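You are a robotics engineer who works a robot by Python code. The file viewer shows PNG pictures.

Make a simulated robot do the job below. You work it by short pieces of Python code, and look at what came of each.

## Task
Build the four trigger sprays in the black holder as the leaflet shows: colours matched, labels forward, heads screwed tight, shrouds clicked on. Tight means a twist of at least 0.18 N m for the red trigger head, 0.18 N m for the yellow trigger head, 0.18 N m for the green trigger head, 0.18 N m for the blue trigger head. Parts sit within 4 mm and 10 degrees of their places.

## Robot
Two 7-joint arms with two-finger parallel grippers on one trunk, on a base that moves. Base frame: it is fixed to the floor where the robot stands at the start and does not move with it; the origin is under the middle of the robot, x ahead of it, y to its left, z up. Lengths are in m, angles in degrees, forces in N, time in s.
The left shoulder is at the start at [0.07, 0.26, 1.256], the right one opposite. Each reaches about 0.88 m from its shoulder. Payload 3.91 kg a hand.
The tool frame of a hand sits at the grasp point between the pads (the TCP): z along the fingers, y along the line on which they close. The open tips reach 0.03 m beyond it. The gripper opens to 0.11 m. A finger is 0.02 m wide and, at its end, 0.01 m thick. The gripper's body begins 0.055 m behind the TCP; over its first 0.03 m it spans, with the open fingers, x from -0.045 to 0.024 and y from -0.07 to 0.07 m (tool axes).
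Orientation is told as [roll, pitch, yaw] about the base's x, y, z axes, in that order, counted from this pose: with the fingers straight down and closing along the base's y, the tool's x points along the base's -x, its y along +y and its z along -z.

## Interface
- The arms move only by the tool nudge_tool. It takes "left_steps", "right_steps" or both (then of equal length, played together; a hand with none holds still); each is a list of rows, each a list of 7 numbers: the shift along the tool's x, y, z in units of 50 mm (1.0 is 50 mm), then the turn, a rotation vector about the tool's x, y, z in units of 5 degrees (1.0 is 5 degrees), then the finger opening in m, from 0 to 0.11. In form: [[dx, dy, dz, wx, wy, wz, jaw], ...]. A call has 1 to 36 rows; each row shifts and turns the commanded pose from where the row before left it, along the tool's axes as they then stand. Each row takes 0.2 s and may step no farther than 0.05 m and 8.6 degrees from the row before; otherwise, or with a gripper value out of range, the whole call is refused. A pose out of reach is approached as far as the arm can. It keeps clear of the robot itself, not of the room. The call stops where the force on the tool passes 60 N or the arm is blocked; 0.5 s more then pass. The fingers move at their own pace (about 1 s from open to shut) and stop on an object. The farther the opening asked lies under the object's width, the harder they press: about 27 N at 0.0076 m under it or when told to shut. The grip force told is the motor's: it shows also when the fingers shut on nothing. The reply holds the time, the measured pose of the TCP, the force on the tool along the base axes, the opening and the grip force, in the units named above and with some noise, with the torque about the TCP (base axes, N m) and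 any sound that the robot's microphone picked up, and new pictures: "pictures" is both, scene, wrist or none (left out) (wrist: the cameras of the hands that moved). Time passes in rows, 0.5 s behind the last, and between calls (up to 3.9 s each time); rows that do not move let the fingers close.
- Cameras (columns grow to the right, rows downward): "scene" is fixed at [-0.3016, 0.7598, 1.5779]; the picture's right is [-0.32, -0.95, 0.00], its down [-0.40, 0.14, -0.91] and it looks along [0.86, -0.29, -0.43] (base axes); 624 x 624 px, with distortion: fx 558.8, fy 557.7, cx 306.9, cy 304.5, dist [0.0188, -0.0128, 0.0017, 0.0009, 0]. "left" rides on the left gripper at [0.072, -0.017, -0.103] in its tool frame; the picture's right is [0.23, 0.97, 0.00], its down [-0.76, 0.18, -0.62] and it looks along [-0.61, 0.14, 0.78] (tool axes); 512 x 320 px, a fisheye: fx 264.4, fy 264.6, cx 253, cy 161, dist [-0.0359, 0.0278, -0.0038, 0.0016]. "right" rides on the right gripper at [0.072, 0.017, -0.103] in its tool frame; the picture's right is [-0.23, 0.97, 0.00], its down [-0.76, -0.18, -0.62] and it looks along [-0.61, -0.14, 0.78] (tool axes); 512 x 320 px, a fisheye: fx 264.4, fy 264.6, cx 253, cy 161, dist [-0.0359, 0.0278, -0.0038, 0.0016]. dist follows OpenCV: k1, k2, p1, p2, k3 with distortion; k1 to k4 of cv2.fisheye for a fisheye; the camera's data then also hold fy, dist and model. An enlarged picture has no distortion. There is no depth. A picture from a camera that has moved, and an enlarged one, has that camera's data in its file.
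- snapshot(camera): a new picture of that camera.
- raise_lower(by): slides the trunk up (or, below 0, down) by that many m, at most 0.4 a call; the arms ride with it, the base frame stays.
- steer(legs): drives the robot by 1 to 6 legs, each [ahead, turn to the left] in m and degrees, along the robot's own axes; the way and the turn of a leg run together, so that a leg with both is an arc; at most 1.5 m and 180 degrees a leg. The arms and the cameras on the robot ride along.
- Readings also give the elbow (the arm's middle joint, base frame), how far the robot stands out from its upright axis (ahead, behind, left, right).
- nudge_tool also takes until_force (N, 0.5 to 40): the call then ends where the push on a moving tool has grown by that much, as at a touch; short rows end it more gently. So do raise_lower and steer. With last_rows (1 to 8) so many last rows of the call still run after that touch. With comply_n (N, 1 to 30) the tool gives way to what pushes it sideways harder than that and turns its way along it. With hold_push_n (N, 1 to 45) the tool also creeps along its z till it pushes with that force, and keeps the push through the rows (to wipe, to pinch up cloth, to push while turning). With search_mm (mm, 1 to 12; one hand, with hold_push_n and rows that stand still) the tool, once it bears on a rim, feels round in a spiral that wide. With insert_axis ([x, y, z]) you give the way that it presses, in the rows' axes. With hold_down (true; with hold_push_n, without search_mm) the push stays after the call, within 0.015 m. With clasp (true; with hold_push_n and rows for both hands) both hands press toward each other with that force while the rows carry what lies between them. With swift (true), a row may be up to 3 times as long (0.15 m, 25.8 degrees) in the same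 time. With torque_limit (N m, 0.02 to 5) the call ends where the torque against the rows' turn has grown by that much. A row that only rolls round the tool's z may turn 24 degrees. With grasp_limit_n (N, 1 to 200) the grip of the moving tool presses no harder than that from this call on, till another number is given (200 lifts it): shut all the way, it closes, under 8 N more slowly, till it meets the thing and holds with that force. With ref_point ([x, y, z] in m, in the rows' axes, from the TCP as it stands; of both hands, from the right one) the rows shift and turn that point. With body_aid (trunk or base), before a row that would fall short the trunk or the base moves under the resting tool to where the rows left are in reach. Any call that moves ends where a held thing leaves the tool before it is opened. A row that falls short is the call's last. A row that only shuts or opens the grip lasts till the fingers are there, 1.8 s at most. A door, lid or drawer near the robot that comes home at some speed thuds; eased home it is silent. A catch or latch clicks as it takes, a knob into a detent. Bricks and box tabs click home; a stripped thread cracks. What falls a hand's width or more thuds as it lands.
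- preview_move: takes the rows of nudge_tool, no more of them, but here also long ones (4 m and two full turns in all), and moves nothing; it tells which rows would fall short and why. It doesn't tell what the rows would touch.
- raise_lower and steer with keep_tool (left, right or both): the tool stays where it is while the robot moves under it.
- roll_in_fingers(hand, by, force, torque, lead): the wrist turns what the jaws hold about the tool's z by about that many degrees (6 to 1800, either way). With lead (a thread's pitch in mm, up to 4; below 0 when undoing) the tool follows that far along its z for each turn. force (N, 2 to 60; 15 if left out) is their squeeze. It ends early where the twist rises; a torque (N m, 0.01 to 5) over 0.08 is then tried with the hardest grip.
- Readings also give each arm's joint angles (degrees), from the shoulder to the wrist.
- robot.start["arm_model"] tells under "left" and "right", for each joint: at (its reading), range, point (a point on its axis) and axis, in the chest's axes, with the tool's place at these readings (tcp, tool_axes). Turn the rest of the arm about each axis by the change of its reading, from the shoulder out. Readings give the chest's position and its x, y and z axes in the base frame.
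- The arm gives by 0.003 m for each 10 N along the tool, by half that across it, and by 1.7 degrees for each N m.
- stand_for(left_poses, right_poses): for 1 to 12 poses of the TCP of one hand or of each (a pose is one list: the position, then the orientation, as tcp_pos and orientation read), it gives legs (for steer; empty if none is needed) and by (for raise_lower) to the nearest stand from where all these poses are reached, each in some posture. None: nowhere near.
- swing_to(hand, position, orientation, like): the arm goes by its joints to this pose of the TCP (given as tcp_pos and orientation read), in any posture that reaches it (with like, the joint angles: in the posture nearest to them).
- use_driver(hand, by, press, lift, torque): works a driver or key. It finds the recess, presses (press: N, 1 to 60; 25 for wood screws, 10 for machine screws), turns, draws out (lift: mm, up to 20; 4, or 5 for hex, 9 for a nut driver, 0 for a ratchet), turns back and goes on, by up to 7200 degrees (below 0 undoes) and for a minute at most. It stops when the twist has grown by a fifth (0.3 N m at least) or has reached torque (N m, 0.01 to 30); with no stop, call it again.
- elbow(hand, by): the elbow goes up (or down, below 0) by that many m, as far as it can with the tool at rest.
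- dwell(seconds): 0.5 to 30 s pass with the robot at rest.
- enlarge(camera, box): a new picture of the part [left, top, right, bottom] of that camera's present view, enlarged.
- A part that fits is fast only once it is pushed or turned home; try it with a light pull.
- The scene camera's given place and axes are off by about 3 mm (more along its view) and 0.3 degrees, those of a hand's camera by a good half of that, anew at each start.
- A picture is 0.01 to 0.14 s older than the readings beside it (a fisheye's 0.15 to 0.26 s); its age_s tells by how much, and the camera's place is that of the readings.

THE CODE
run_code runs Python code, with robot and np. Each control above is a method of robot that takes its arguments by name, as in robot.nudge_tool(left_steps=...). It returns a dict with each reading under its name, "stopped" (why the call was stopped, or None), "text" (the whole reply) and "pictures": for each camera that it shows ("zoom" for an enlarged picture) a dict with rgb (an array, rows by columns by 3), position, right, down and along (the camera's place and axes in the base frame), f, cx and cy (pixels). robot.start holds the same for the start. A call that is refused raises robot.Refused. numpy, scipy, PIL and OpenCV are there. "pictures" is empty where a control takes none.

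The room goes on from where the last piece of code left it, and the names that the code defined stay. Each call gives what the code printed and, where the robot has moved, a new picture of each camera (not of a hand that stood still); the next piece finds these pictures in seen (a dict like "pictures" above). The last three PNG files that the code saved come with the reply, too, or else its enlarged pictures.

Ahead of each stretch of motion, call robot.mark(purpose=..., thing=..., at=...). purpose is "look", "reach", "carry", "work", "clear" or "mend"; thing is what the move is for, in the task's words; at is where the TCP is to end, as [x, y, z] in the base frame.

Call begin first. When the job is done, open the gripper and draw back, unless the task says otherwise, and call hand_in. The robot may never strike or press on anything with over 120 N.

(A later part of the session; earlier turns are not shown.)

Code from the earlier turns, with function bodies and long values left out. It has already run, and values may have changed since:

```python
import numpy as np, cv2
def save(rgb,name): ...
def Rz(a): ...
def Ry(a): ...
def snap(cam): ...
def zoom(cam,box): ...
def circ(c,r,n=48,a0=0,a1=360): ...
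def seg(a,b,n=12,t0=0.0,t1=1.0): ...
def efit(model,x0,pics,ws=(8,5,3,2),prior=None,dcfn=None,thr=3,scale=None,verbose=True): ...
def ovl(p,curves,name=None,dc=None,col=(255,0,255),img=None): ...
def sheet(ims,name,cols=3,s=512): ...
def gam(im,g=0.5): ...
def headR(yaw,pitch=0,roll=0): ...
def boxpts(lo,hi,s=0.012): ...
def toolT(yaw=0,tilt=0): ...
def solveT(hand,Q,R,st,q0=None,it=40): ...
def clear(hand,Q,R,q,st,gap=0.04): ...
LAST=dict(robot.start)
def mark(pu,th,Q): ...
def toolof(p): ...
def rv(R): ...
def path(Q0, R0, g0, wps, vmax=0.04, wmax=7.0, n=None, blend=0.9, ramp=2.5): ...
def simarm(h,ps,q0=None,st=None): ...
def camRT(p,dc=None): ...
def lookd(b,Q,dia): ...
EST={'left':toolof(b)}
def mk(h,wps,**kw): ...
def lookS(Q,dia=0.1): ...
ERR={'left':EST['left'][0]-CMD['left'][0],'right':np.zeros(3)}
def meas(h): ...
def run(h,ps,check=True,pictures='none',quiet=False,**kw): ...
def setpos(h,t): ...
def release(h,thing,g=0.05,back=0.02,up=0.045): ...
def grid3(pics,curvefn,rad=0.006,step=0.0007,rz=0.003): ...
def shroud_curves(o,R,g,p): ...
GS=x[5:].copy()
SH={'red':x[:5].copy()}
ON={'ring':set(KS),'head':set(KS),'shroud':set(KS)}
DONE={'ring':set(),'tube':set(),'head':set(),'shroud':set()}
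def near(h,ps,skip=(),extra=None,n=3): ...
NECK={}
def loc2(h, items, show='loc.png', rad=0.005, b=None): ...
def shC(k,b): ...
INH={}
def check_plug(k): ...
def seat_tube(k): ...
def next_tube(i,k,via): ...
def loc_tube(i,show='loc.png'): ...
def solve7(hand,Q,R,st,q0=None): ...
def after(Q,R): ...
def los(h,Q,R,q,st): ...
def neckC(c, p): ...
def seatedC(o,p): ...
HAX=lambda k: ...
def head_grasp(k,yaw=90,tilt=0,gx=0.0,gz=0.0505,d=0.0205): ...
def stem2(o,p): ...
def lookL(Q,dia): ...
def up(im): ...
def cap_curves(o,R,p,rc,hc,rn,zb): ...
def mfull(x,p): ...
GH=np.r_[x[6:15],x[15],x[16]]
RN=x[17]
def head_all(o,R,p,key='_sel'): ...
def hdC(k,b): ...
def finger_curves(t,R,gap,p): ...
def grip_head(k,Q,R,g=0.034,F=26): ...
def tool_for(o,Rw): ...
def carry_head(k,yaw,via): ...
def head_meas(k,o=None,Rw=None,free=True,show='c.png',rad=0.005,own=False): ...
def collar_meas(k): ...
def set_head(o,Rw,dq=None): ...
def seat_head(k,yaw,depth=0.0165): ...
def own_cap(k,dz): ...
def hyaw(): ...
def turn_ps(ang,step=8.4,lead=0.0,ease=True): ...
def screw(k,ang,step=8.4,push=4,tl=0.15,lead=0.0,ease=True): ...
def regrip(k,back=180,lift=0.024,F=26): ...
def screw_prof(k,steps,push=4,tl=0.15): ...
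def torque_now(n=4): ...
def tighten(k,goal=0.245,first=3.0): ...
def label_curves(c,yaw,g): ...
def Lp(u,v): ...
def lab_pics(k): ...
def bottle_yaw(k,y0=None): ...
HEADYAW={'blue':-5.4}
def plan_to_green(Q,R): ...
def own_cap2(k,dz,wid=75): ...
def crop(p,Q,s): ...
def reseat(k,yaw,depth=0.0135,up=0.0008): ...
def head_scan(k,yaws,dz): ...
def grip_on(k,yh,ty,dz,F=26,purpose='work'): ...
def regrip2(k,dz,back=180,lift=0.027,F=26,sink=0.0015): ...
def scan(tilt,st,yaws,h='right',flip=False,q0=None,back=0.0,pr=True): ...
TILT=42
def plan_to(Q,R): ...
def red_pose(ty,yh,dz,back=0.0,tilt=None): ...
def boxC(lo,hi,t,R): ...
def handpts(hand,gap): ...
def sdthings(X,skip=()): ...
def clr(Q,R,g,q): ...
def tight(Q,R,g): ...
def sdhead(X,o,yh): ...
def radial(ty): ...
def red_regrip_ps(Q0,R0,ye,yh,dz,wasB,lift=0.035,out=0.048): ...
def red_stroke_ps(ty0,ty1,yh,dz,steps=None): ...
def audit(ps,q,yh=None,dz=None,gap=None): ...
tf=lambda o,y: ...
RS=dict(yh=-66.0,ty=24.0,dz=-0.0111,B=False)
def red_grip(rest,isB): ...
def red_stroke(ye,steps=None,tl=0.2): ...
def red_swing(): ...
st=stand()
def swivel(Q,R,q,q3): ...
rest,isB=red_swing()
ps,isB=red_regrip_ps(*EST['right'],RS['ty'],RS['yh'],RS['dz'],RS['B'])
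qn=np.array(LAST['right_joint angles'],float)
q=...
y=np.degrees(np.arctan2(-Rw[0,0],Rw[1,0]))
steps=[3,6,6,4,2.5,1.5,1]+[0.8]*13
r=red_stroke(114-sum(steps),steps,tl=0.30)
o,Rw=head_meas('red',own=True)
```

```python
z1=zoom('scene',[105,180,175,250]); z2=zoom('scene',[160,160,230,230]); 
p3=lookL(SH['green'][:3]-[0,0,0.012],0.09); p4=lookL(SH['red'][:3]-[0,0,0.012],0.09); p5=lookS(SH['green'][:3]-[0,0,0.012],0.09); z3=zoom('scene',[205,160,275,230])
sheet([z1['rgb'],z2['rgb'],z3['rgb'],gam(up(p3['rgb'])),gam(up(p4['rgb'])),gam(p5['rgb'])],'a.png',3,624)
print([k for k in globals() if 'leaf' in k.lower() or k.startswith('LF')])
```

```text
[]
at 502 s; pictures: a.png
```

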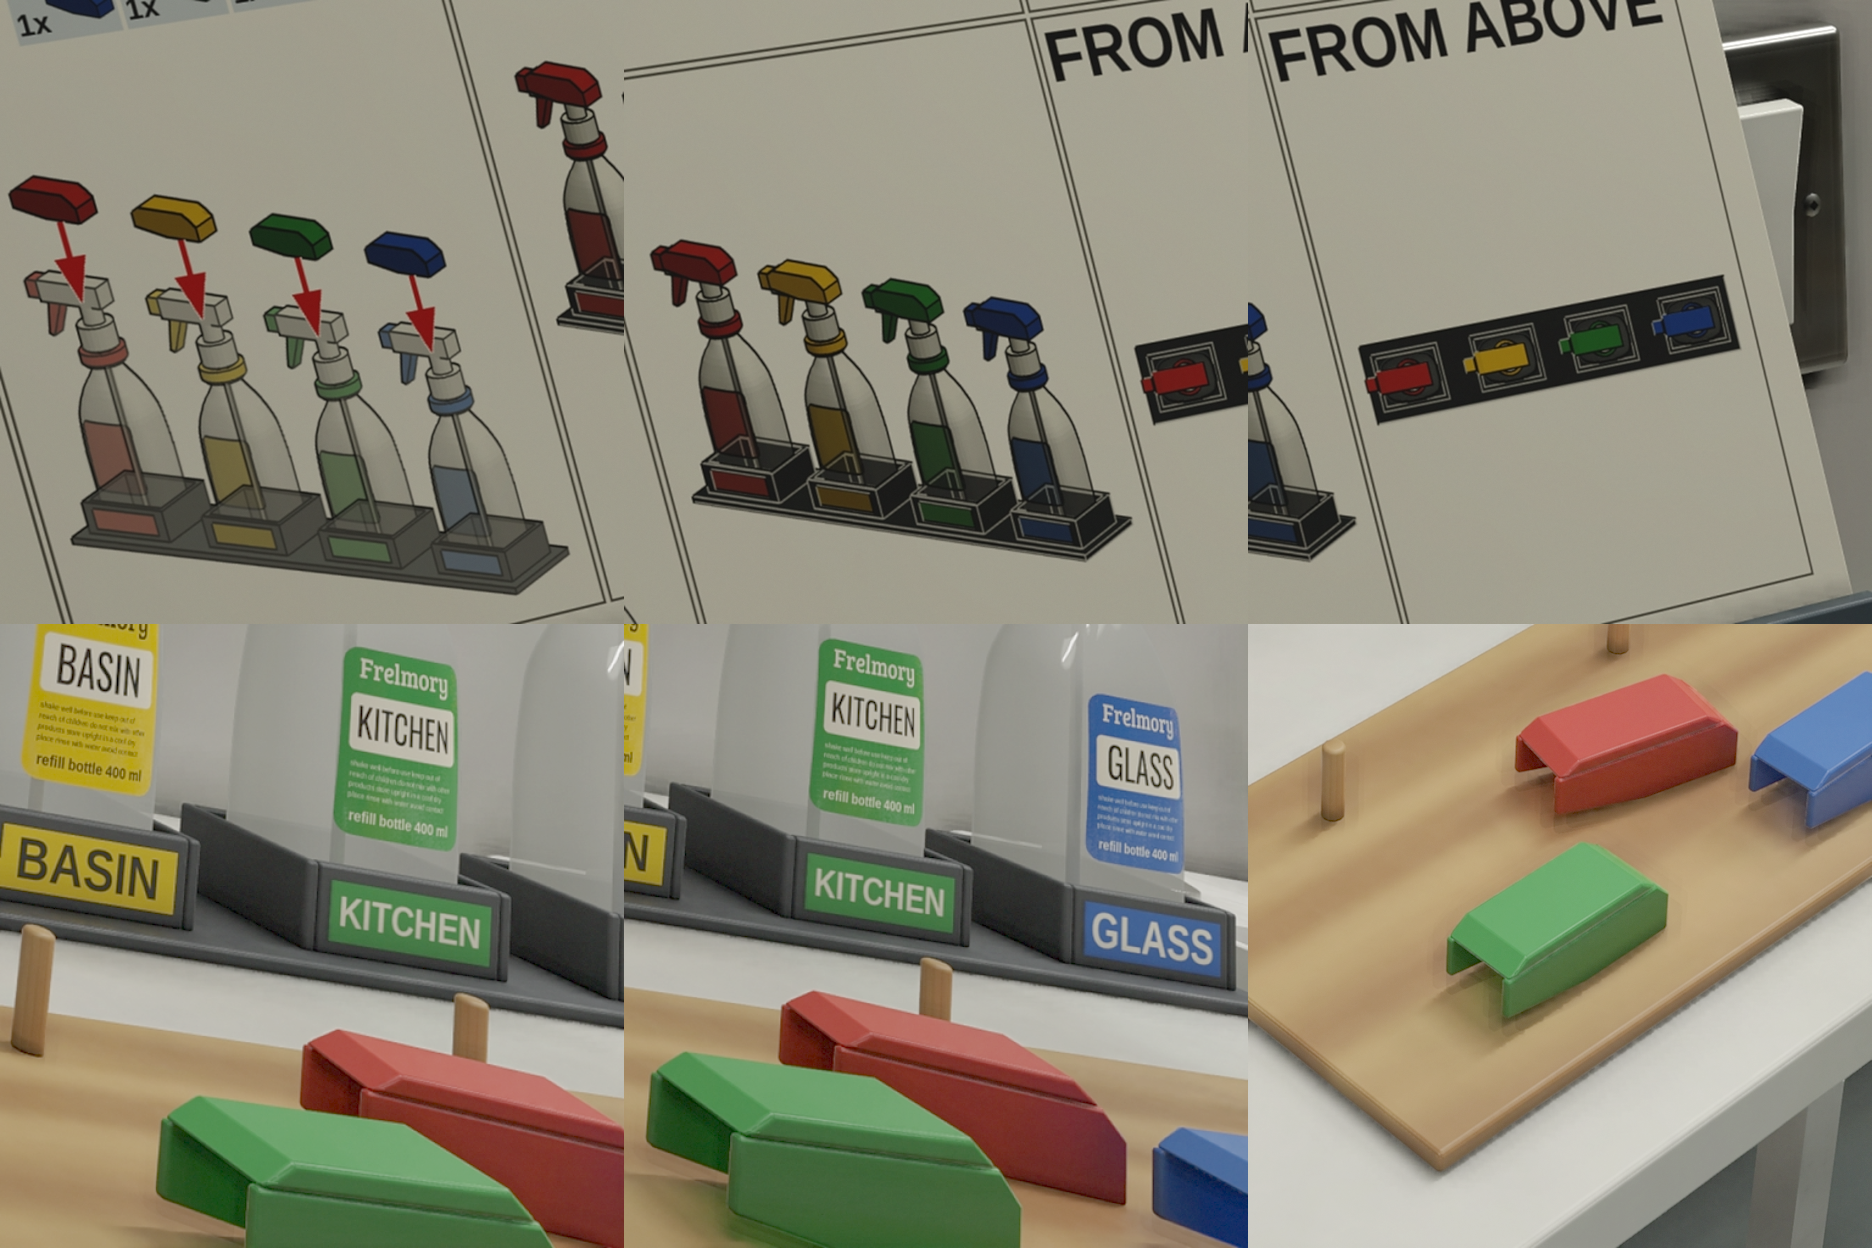

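```python
zz=[zoom('scene',[214,176,266,228])['rgb'].astype(float) for i in range(4)]; im=np.mean(zz,0).astype(np.uint8); print(im.shape)
save(cv2.resize(gam(im)[150:450],None,fx=3,fy=3,interpolation=cv2.INTER_CUBIC),'a.png')
```

```text
(624, 624, 3)
at 502 s; pictures: a.png
```

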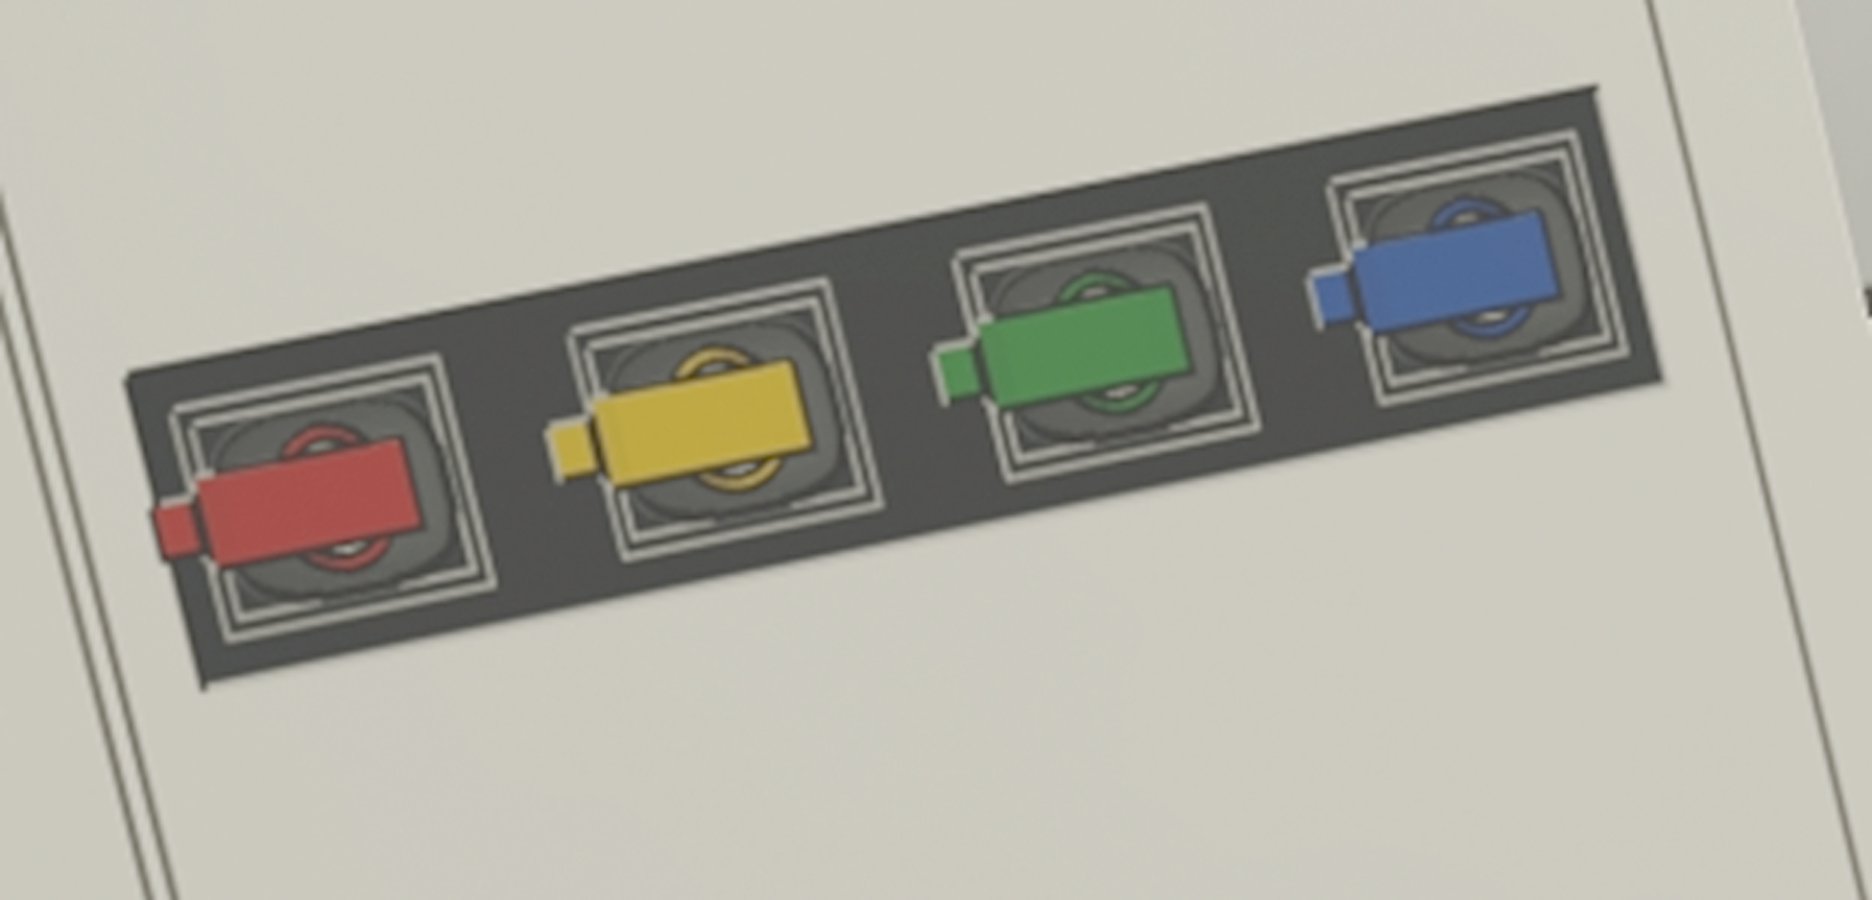

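```python
SX=0.0113; SZ=0.064
def sh_grasp(k,tilt=0,gx=-SX,gz=None):
    gz=gz or (-0.008 if tilt else -0.0115); Rs=headR(SH[k][3]); R=toolT(90+SH[k][3],tilt)
    return SH[k][:3]+Rs@[gx,0,gz]-R[:,2]*0.0205,R
Qg,Rg=sh_grasp('red',TILT,gx=-0.014); ON['head'].clear()
def plan_to(Q,R):
    return path(Q,R,0.034,[(Q+[0,-0.030,0.026],R,0.034),(Q+[-0.05,-0.055,0.04],R,0.042),(np.array([0.66,0.12,1.06]),Rg,0.042),(Qg-Rg[:,2]*0.06+[0,0,0.03],Rg,0.042),(Qg-Rg[:,2]*0.04,Rg,0.042,0.5)],blend=0.9)
HEADYAW['red']=-0.3; DONE['head'].add('red')
Q,R=EST['right']; ps=plan_to(Q-ERR['right'],Rz(6.5)@R); q=simarm('right',ps,q0=[88,20,-100,70,-40,5,85]); print([near('right',[p_],n=1)[0] for p_ in ps]); print(near('right',[(Qg,Rg,0.042)],n=4))
```

```text
sim right 14 rows; err 0.000 margin 19 hand-shelf 0.027 arm-shelf 0.038 q7 74..104 end q [ 51.  40. -95. 117. -19. -43.  74.]
[('top red', 3.4), ('top red', 0.5), ('top red', 23.1), ('top yellow', 25.1), ('top yellow', 48.4), ('top yellow', 69.7), ('top yellow', 95.1), ('top yellow', 114.7), ('shroud red', 92.7), ('shroud blue', 64.3), ('shroud blue', 41.1), ('shroud blue', 22.9), ('shroud blue', 11.5), ('shroud blue', 7.8)]
[('shroud blue', -0.3), ('board', 3.2), ('shroud red', 7.7), ('shroud green', 35.5)]
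at 502 s; pictures: none, as the robot has not moved
```

```python
Qg,Rg=sh_grasp('blue',0)
def plan_to(Q,R):
    return path(Q,R,0.034,[(Q+[0,-0.036,0.03],R,0.034,0.6),(Q+[-0.03,-0.055,0.042],R,0.042),(np.array([0.66,0.12,1.08]),toolT(90,22),0.042),(Qg+[0,0,0.10],Rg,0.042),(Qg+[0,0,0.04],Rg,0.042,0.5)],blend=0.8)
Q,R=EST['right']; ps=plan_to(Q,Rz(6.5)@R); q=simarm('right',ps); print([near('right',[p_],n=1)[0] for p_ in ps]); print(near('right',[(Qg,Rg,0.042)],n=4))
assert near('right',ps,n=1)[0][1]>3
ps=turn_ps(6.5,2.3); mark('work','red trigger head',ps[-1][0]); r=run('right',ps,check=False,torque_limit=0.3)
w=release('right','red trigger head',g=0.034,back=0.04,up=0.0)
ps=plan_to(*EST['right']); mark('reach','blue shroud',Qg); r=run('right',ps)
b=snap('right'); b=loc2('right',[shC('blue',b),shC('red',b)],b=b); t,Rt=toolof(b); print(t,(t-EST['right'][0])*1000)
o,Rw=head_meas('red',NECK['red']+[0.0005,-0.001,-0.0167],headR(-0.3),show=None); bottle_yaw('red'); save(np.zeros((8,8,3),np.uint8),'a.png')
```

```text
sim right 16 rows; err 0.000 margin 23 hand-shelf 0.028 arm-shelf 0.035 q7 64..131 end q [  86.    8. -121.  110.  -61.  -14.  125.]
[('top red', 5.6), ('top red', 5.8), ('top red', 10.6), ('top yellow', 26.3), ('top yellow', 17.9), ('top yellow', 48.3), ('top yellow', 74.6), ('top yellow', 97.3), ('top yellow', 121.3), ('shroud blue', 116.7), ('shroud blue', 94.1), ('shroud blue', 72.9), ('shroud blue', 53.5), ('shroud blue', 35.3), ('shroud blue', 24.1), ('shroud blue', 20.5)]
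[('board', 4.1), ('shroud blue', 7.7), ('shroud red', 20.1), ('shroud green', 97.2)]
t 503.4 stopped: None
  right [0.812  0.2216 1.0891] rpy [ -0.1 -42.   89.3] gap 0.019 grip 27.1 F [-0.4  0.7  1. ] T [0.   0.03 0.02] q [ 73.  18. -65.  63. -61.  -5.  60.]
  > right joints allow a turn about the tool's z of: [140.0, -280.0]
t 507.6 stopped: None
  right [0.5509 0.0659 0.9297] rpy [-0.4  0.  91. ] gap 0.0422 grip 0.0 F [-1.   0.6 -0.7] T [ 0.02 -0.01 -0.02] q [  82.   10. -115.  109.  -68.  -16.  124.]
  > right joints allow a turn about the tool's z of: [50.0, -300.0]
n [76, 55] rms 0.55
  cor [ 1.6  0.2 -0.7] [-0.04  0.09  0.01]
[0.5514 0.0655 0.9297] [ 0.9725 -1.0115 -0.4239]
n [176, 173] rms 0.73
  cap-neck mm [ -0.   -0.5 -16.3] axis lean deg [0.51 0.14] yaw -0.5
  bottle red yaw 0.9 [-0.5  0.6]
at 508 s; pictures: scene, right, loc.png, a.png
```

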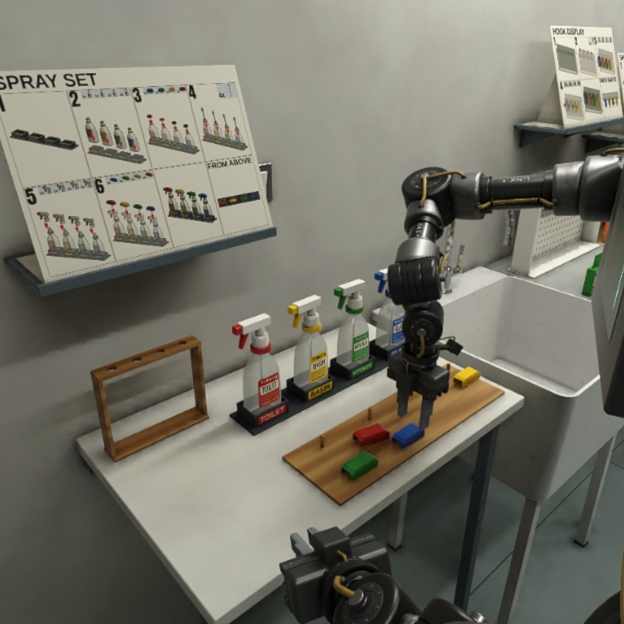

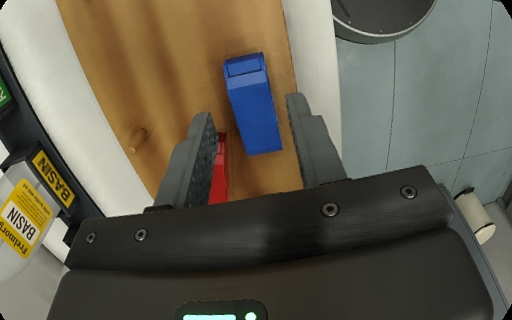

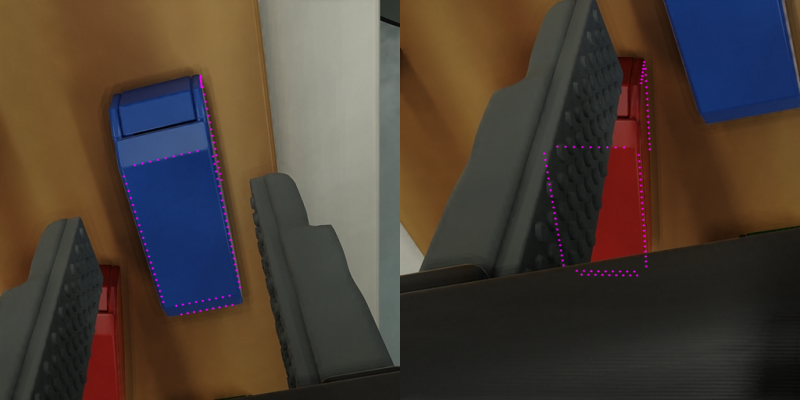

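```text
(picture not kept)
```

```python
HEADYAW['red']=-0.5
setpos('right',t)
def grip_shroud(k,Q,R,g=0.042,F=24):
    mark('reach',k+' shroud',Q); ps=mk('right',[(Q,R,g,0.35)],ramp=1.5)
    r=run('right',ps+[(Q,R,0.0)],grasp_limit_n=F)
    INH['p']=R.T@(SH[k][:3]-Q); INH['R']=R.T@headR(SH[k][3]); ON['shroud'].discard(k); assert 0.023<r['right_finger_gap']<0.029; return r
r=grip_shroud('blue',Qg,Rg)
def own_view():
    br=snap('right'); Q,R=EST['right']; t,Rt=toolof(br); br['cor']=np.r_[Q-t,rv(R@Rt.T)]; return br
br=own_view(); Q,R=EST['right']; print(toolof(br)[0]-Q,np.degrees(rv(toolof(br)[1]@R.T)))
o=Q+R@INH['p']; Rw=R@INH['R']; pc=lookd(br,o+Rw@[-0.02,0,-0.005],0.07); pc['cor']=br['cor']
sheet([gam(pc['rgb']),ovl(pc,shroud_curves(o,Rw,GS,dict(pc)))],'a.png',2,800)
```

```text
err mm [ 1.  -1.  -0.4]
t 509.9 stopped: None
  right [0.5506 0.0653 0.8904] rpy [-0.4  0.1 90.9] gap 0.0259 grip 23.3 F [ 0.2 -0.4  0.3] T [-0.02 -0.02  0.03] q [  78.    9. -116.  104.  -65.  -19.  119.]
  > right joints allow a turn about the tool's z of: [60.0, -300.0]
[-0.0008  0.     -0.0001] [-0.  0. -0.]
at 510 s; pictures: scene, right, a.png
```

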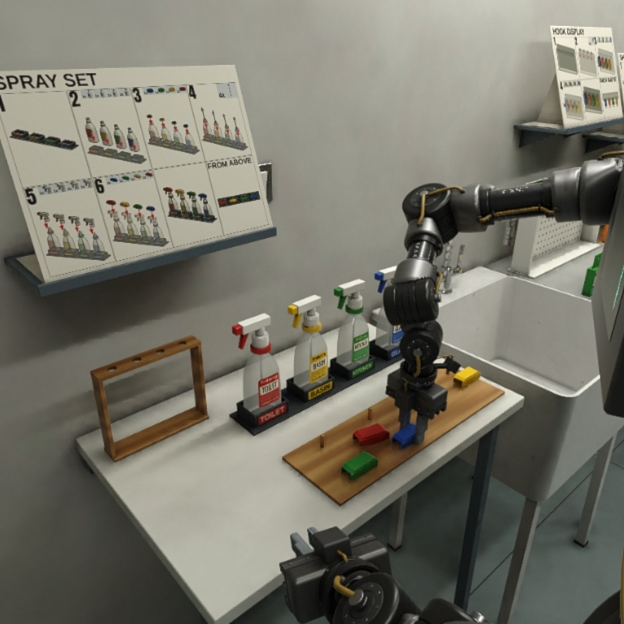

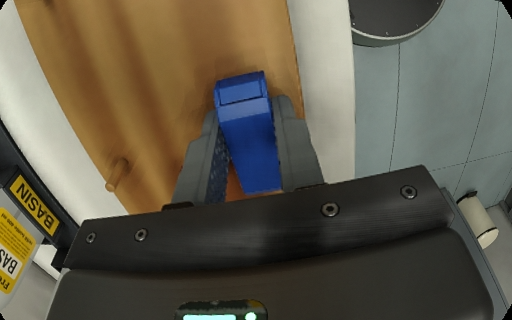

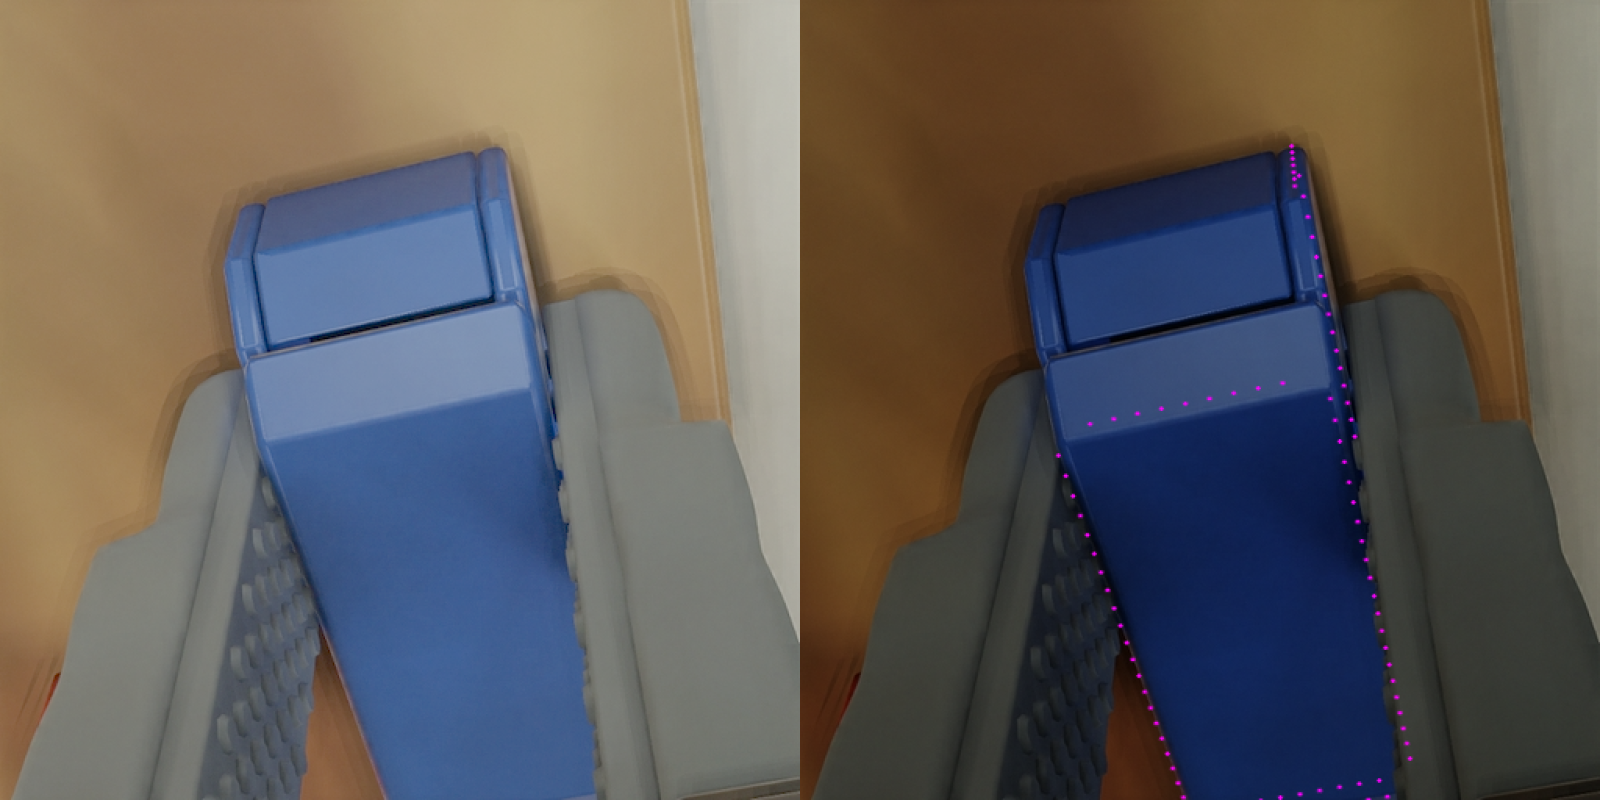

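```python
def own_view():
    br=snap('right'); Q,R=EST['right']; t,Rt=toolof(br); br['cor']=np.r_[0,0,0,rv(R@Rt.T)]; t,_=toolof(br); br['cor'][:3]=Q-t; return br
HP={k:NECK[k]+d_ for k,d_ in dict(blue=[0,-0.0003,-0.0165],green=[0.0005,-0.0008,-0.0167],yellow=[0,-0.0012,-0.0166],red=[-0.0002,-0.0003,-0.0164]).items()}
def sh_target(k,up=0.0,sx=0.0105):
    Rw=headR(HEADYAW[k]); return HP[k]+Rw@[sx,0,SZ+up],Rw
SHPTS=boxpts([-.0376,-.0131,-.025],[.033,.0131,0],.008)
def carry_shroud(k,via,up=0.026):
    Q,R=EST['right']; o,Rw=sh_target(k); mark('carry',k+' shroud',tool_for(o,Rw)[0])
    w=[(Q+[0,0,0.06],R,0.0)]+[(*tool_for(v,Rw),0.0) for v in via]+[(*tool_for(o+[-0.01,0,up+0.015],Rw),0.0),(*tool_for(o+[0,0,up],Rw),0.0,0.4)]
    ps=mk('right',w,blend=0.9); simarm('right',ps)
    nn=near('right',[(a,b_,0.026) for a,b_,_ in ps[2:]],extra=SHPTS@INH['R'].T+INH['p']); print(nn); assert nn[0][1]>4
    return run('right',ps)
r=carry_shroud('blue',[np.array([0.62,-0.02,1.04]),np.array([0.75,-0.14,1.125])])
def sh_meas(k,show='c.png'):
    Q,R=EST['right']; o=Q+R@INH['p']; Rw=R@INH['R']; Rh=headR(HEADYAW[k]); c=HP[k]+Rh@[0.012,0,0.06]
    br=own_view(); pc=lookd(br,HP[k]+Rh@[-0.015,0,0.04],0.08); pc['cor']=br['cor']; pp=[lookS(c),lookL(c,0.11),pc]
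    ims=[ovl(p,head_all(HP[k],Rh,dict(p)),col=(0,255,255),img=ovl(p,shroud_curves(o,Rw,GS,dict(p)))) for p in pp]; ims[1]=up(ims[1]); sheet(ims,show,3,624); return pp
pp=sh_meas('blue')
```

```text
sim right 16 rows; err 0.000 margin 14 hand-shelf 0.129 arm-shelf 0.142 q7 78..129 end q [ 117.   47. -129.   96.  -70.   16.   78.]
[('top blue', 5.7), ('shroud red', 38.5), ('bottle blue', 48.5)]
t 513.5 stopped: None
  right [ 0.8138 -0.1721  1.1255] rpy [-0.3 -0.3 84.3] gap 0.0259 grip 23.7 F [-0.3  0.6  0.1] T [-0.02 -0.    0.  ] q [ 114.   49. -124.   96.  -73.   14.   77.]
  > right joints allow a turn about the tool's z of: [90.0, -250.0]
at 513 s; pictures: scene, right, c.png
```

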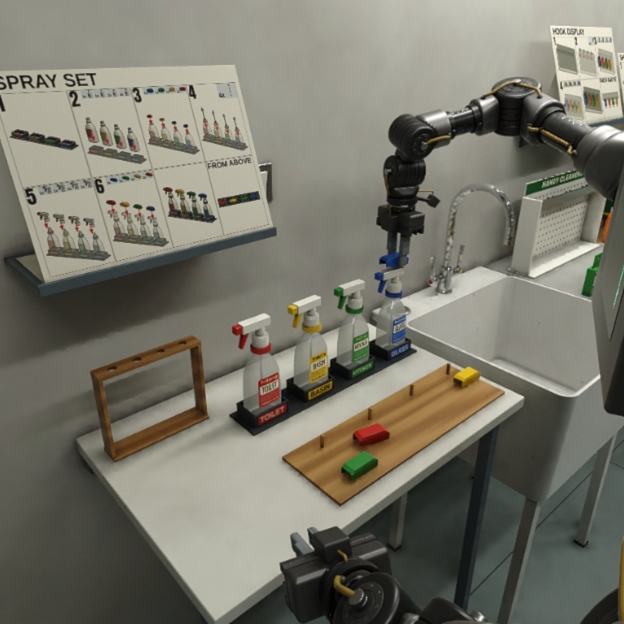

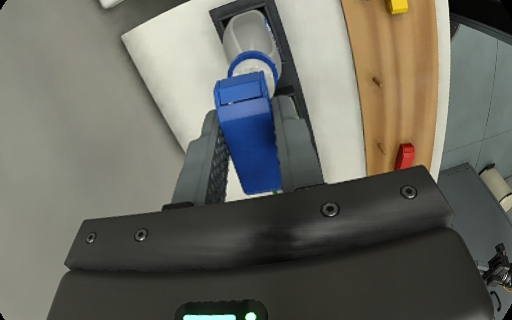

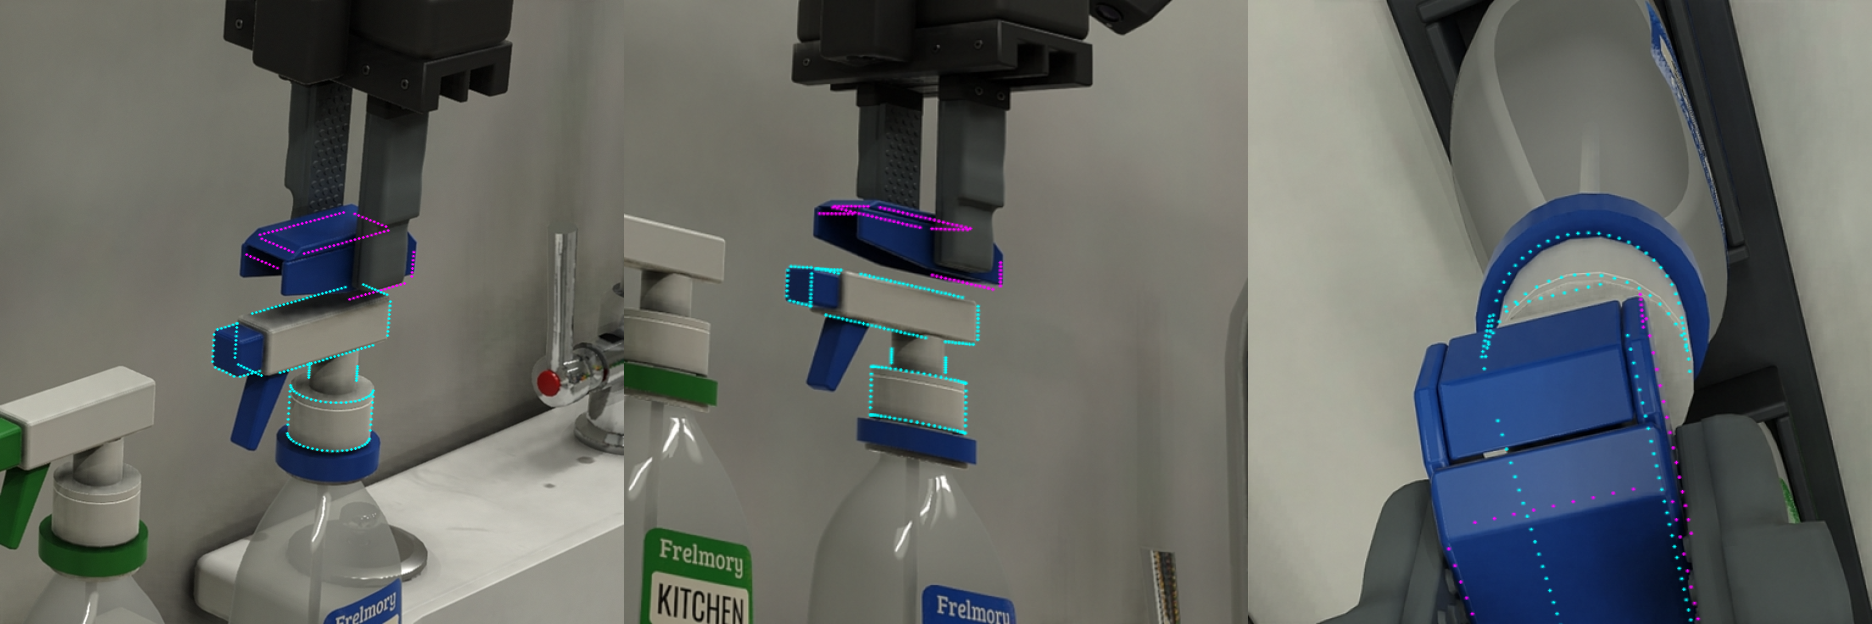

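```python
def sh_fit(k,pp,show='c.png',headown=False):
    Q,R=EST['right']; o=Q+R@INH['p']; Rw=R@INH['R']; cor0=pp[2]['cor'].copy()
    d0=grid3(pp[:2],lambda p:shroud_curves(o,Rw,GS,dict(p)),0.003,0.0005,0.004)
    def parts(x):
        Rs=Rw@Ry(x[6])@Rz(x[7]); return o+x[:3]+Rw@x[3:6],Rs,HP[k]+x[8:11],headR(HEADYAW[k]+x[11])
    def m(x,p):
        os_,Rs,oh,Rh=parts(x); C=shroud_curves(os_,Rs,GS,p)
        if p['cam']=='right':
            p['cor']=cor0+np.r_[x[:3],0,0,0]; az=np.degrees(np.arctan2(*(camRT(p)[0]-oh)[1::-1])); az=p.setdefault('_az',az)
            C=[C[1],C[2],C[3]]+[circ(oh,0.0167,40,az-65,az+65),circ(oh+[0,0,0.0213],0.0167,30,az-45,az+60)]
            if headown: C+=[c_@Rh.T+oh for c_ in(seg([-.0203,-.0095,.041],[-.0203,-.0095,.057],12),seg([-.0203,.0095,.041],[-.0203,.0095,.057],12),seg([-.0203,-.008,.0396],[-.0203,.008,.0396],12))]
            return C
        return C+head_all(oh,Rh,p)
    x=efit(m,np.r_[0,0,d0[2],np.zeros(9)],pp,ws=(6,4,3,2),thr=1.5,prior=lambda x:x/np.array([.003,.003,.003,.001,.0004,.001,.7,.4,.0004,.0004,.0004,.5]))
    os_,Rs,oh,Rh=parts(x); rel=Rh.T@(os_-oh); e=np.degrees(rv(Rh.T@Rs))
    print('  hand',(x[:3]*1000).round(1),'in hand',(x[3:6]*1000).round(1),x[6:8].round(1),'head',(x[8:11]*1000).round(1),round(x[11],1)); print('  shroud in head frame mm',(rel*1000).round(1),'deg',e.round(1))
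    ims=[ovl(p,m(x,p)) for p in pp]; ims[1]=up(ims[1]); sheet(ims,show,3,624); pp[2]['cor']=cor0
    return x,(os_,Rs,oh,Rh)
x,P_=sh_fit('blue',pp)
```

```text
n [249, 261, 74] rms 0.67
  hand [ 0.2 -1.1  2.8] in hand [-0.5 -0.   0.1] [-0.8  0. ] head [ 0.1 -0.2 -0.2] -0.1
  shroud in head frame mm [ 9.2 -0.1 93. ] deg [ 0.  -0.8  0.1]
at 513 s; pictures: c.png
```

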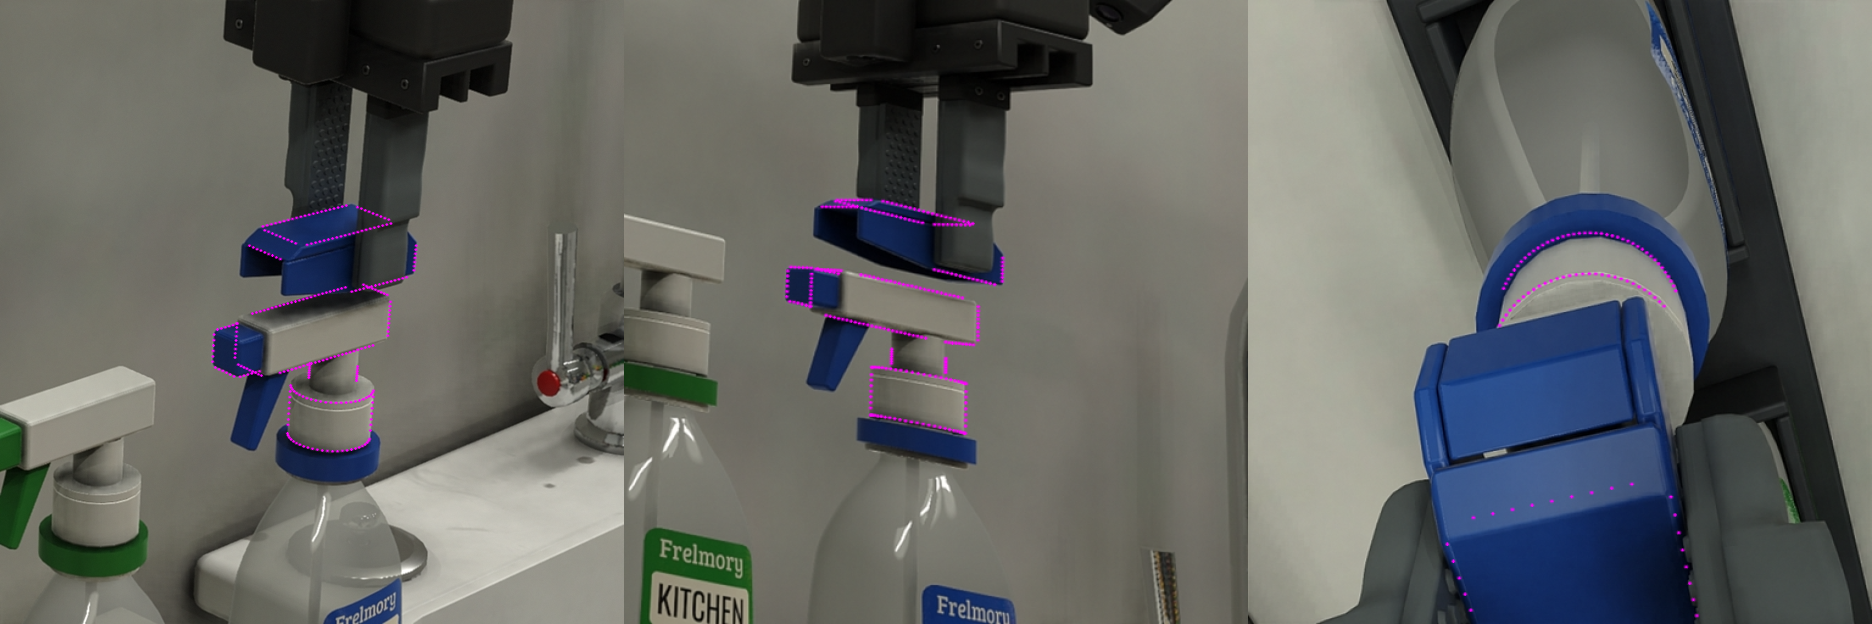

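```python
def sh_apply(k,x,P_):
    Q,R=EST['right']; setpos('right',Q+x[:3]); Q=EST['right'][0]; INH['p']=R.T@(P_[0]-Q); INH['R']=R.T@P_[1]; HP[k]=P_[2]; HEADYAW[k]+=x[11]
def sh_rel(k):
    Q,R=EST['right']; return (headR(HEADYAW[k]).T@(Q+R@INH['p']-HP[k])*1000).round(1)
def sh_lower(k,sx=0.0101,f=4):
    Q,R=EST['right']; h=sh_rel(k)[2]/1000-SZ
    Q1,R1=tool_for(*sh_target(k,min(h-0.001,0.0235),sx)); Q2,R2=tool_for(*sh_target(k,-0.003,sx)); mark('carry',k+' shroud',Q2+[0,0,0.003])
    ps=path(Q,R,0.0,[(Q1,R1,0.0)],n=2)+path(Q1,R1,0.0,[(Q2,R2,0.0,0.08)],ramp=1.5)
    r=run('right',ps,until_force=f); print('  shroud in head frame',sh_rel(k)); return r
sh_apply('blue',x,P_); r=sh_lower('blue')
pp=sh_meas('blue'); x,P_=sh_fit('blue',pp)
```

```text
err mm [ 1.1 -2.1  2.4]
t 516.3 stopped: stopped in row 12 (right hand): the force on the tool changed by as much as was asked; the commanded pose now lies on the row's line, as far along as the tool got
  right [ 0.8146 -0.1704  1.0967] rpy [-0.1  0.3 84.2] gap 0.0259 grip 23.9 F [0.1 0.5 0. ] T [ 0.14  0.12 -0.01] q [ 111.   48. -125.   95.  -70.   12.   78.]
  > right joints allow a turn about the tool's z of: [90.0, -250.0]
  > heard: snap
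  > stopped in row 12 (right hand): the force on the tool changed by as much as was asked; the commanded pose now lies on the row's line, as far along as the tool got
  est [ 0.8147 -0.1701  1.0995] meas [ 0.8147 -0.1723  1.0996]
  shroud in head frame [10.1 -0.  66.1]
n [216, 248, 70] rms 0.72
  hand [ 0.9  0.8 -3.2] in hand [-0.5 -0.1  1.8] [-0.4  0.1] head [ 0.6 -0.1  0.4] 0.1
  shroud in head frame mm [10.6 -0.4 64.3] deg [-0.  -0.4 -0. ]
at 516 s; pictures: scene, right, c.png
```

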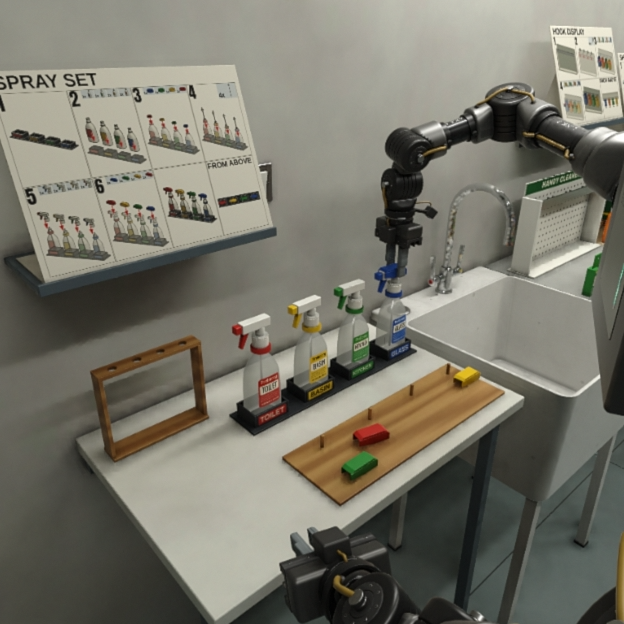

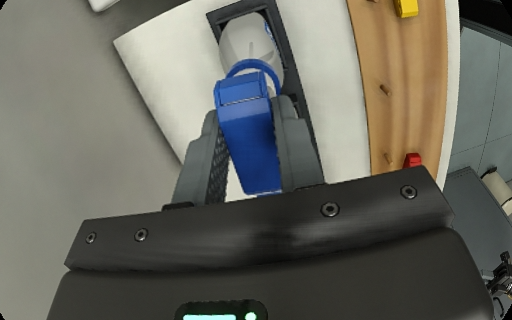

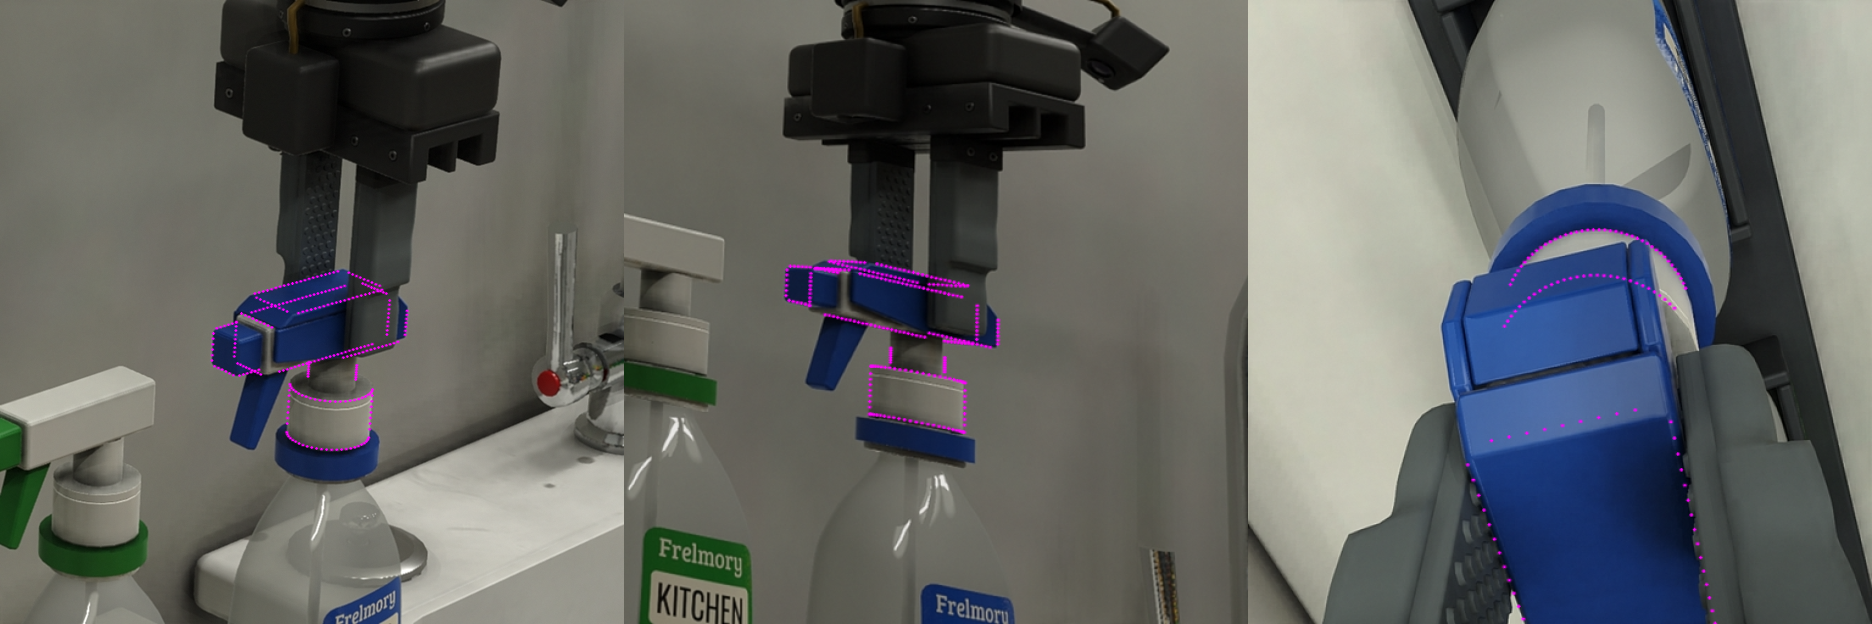

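```python
def press_pull(k,dn=0.0025,upm=0.004,fwd=0.0):
    Q,R=EST['right']; z=np.array([0,0,1.]); f=headR(HEADYAW[k])[:,0]*fwd; mark('work',k+' shroud',Q+z*upm)
    ps=[(Q-z*dn*0.5+f*0.5,R,0.0),(Q-z*dn+f,R,0.0),(Q-z*dn+f,R,0.0),(Q-z*dn*0.3+f*0.3,R,0.0),(Q+z*upm*0.5,R,0.0),(Q+z*upm,R,0.0)]
    r=run('right',ps,check=False)
    c=HP[k]; pp=[lookS(c+[0,0,0.03]),lookL(c+[0,0,0.03],0.11)]
    d=grid3(pp,lambda p:cap_curves(c,np.eye(3),dict(p),GH[9],GH[10],RN,0),0.002,0.0004,0.006); print('  cap moved mm',(d*1000).round(1))
    ims=[ovl(p,cap_curves(c,np.eye(3),dict(p),GH[9],GH[10],RN,0)) for p in pp]; ims[1]=up(ims[1]); sheet(ims,'c.png',2,624); return d
d=press_pull('blue')
```

```text
t 517.9 stopped: None
  right [ 0.8135 -0.1681  1.1027] rpy [-0.2  0.6 84.2] gap 0.0259 grip 22.9 F [-0.3  0.5 -0.4] T [ 0.24  0.05 -0.06] q [ 112.   48. -125.   95.  -71.   12.   78.]
  > right joints allow a turn about the tool's z of: [90.0, -250.0]
  cap moved mm [ 2.  -1.6  3.6]
at 518 s; pictures: scene, right, c.png
```

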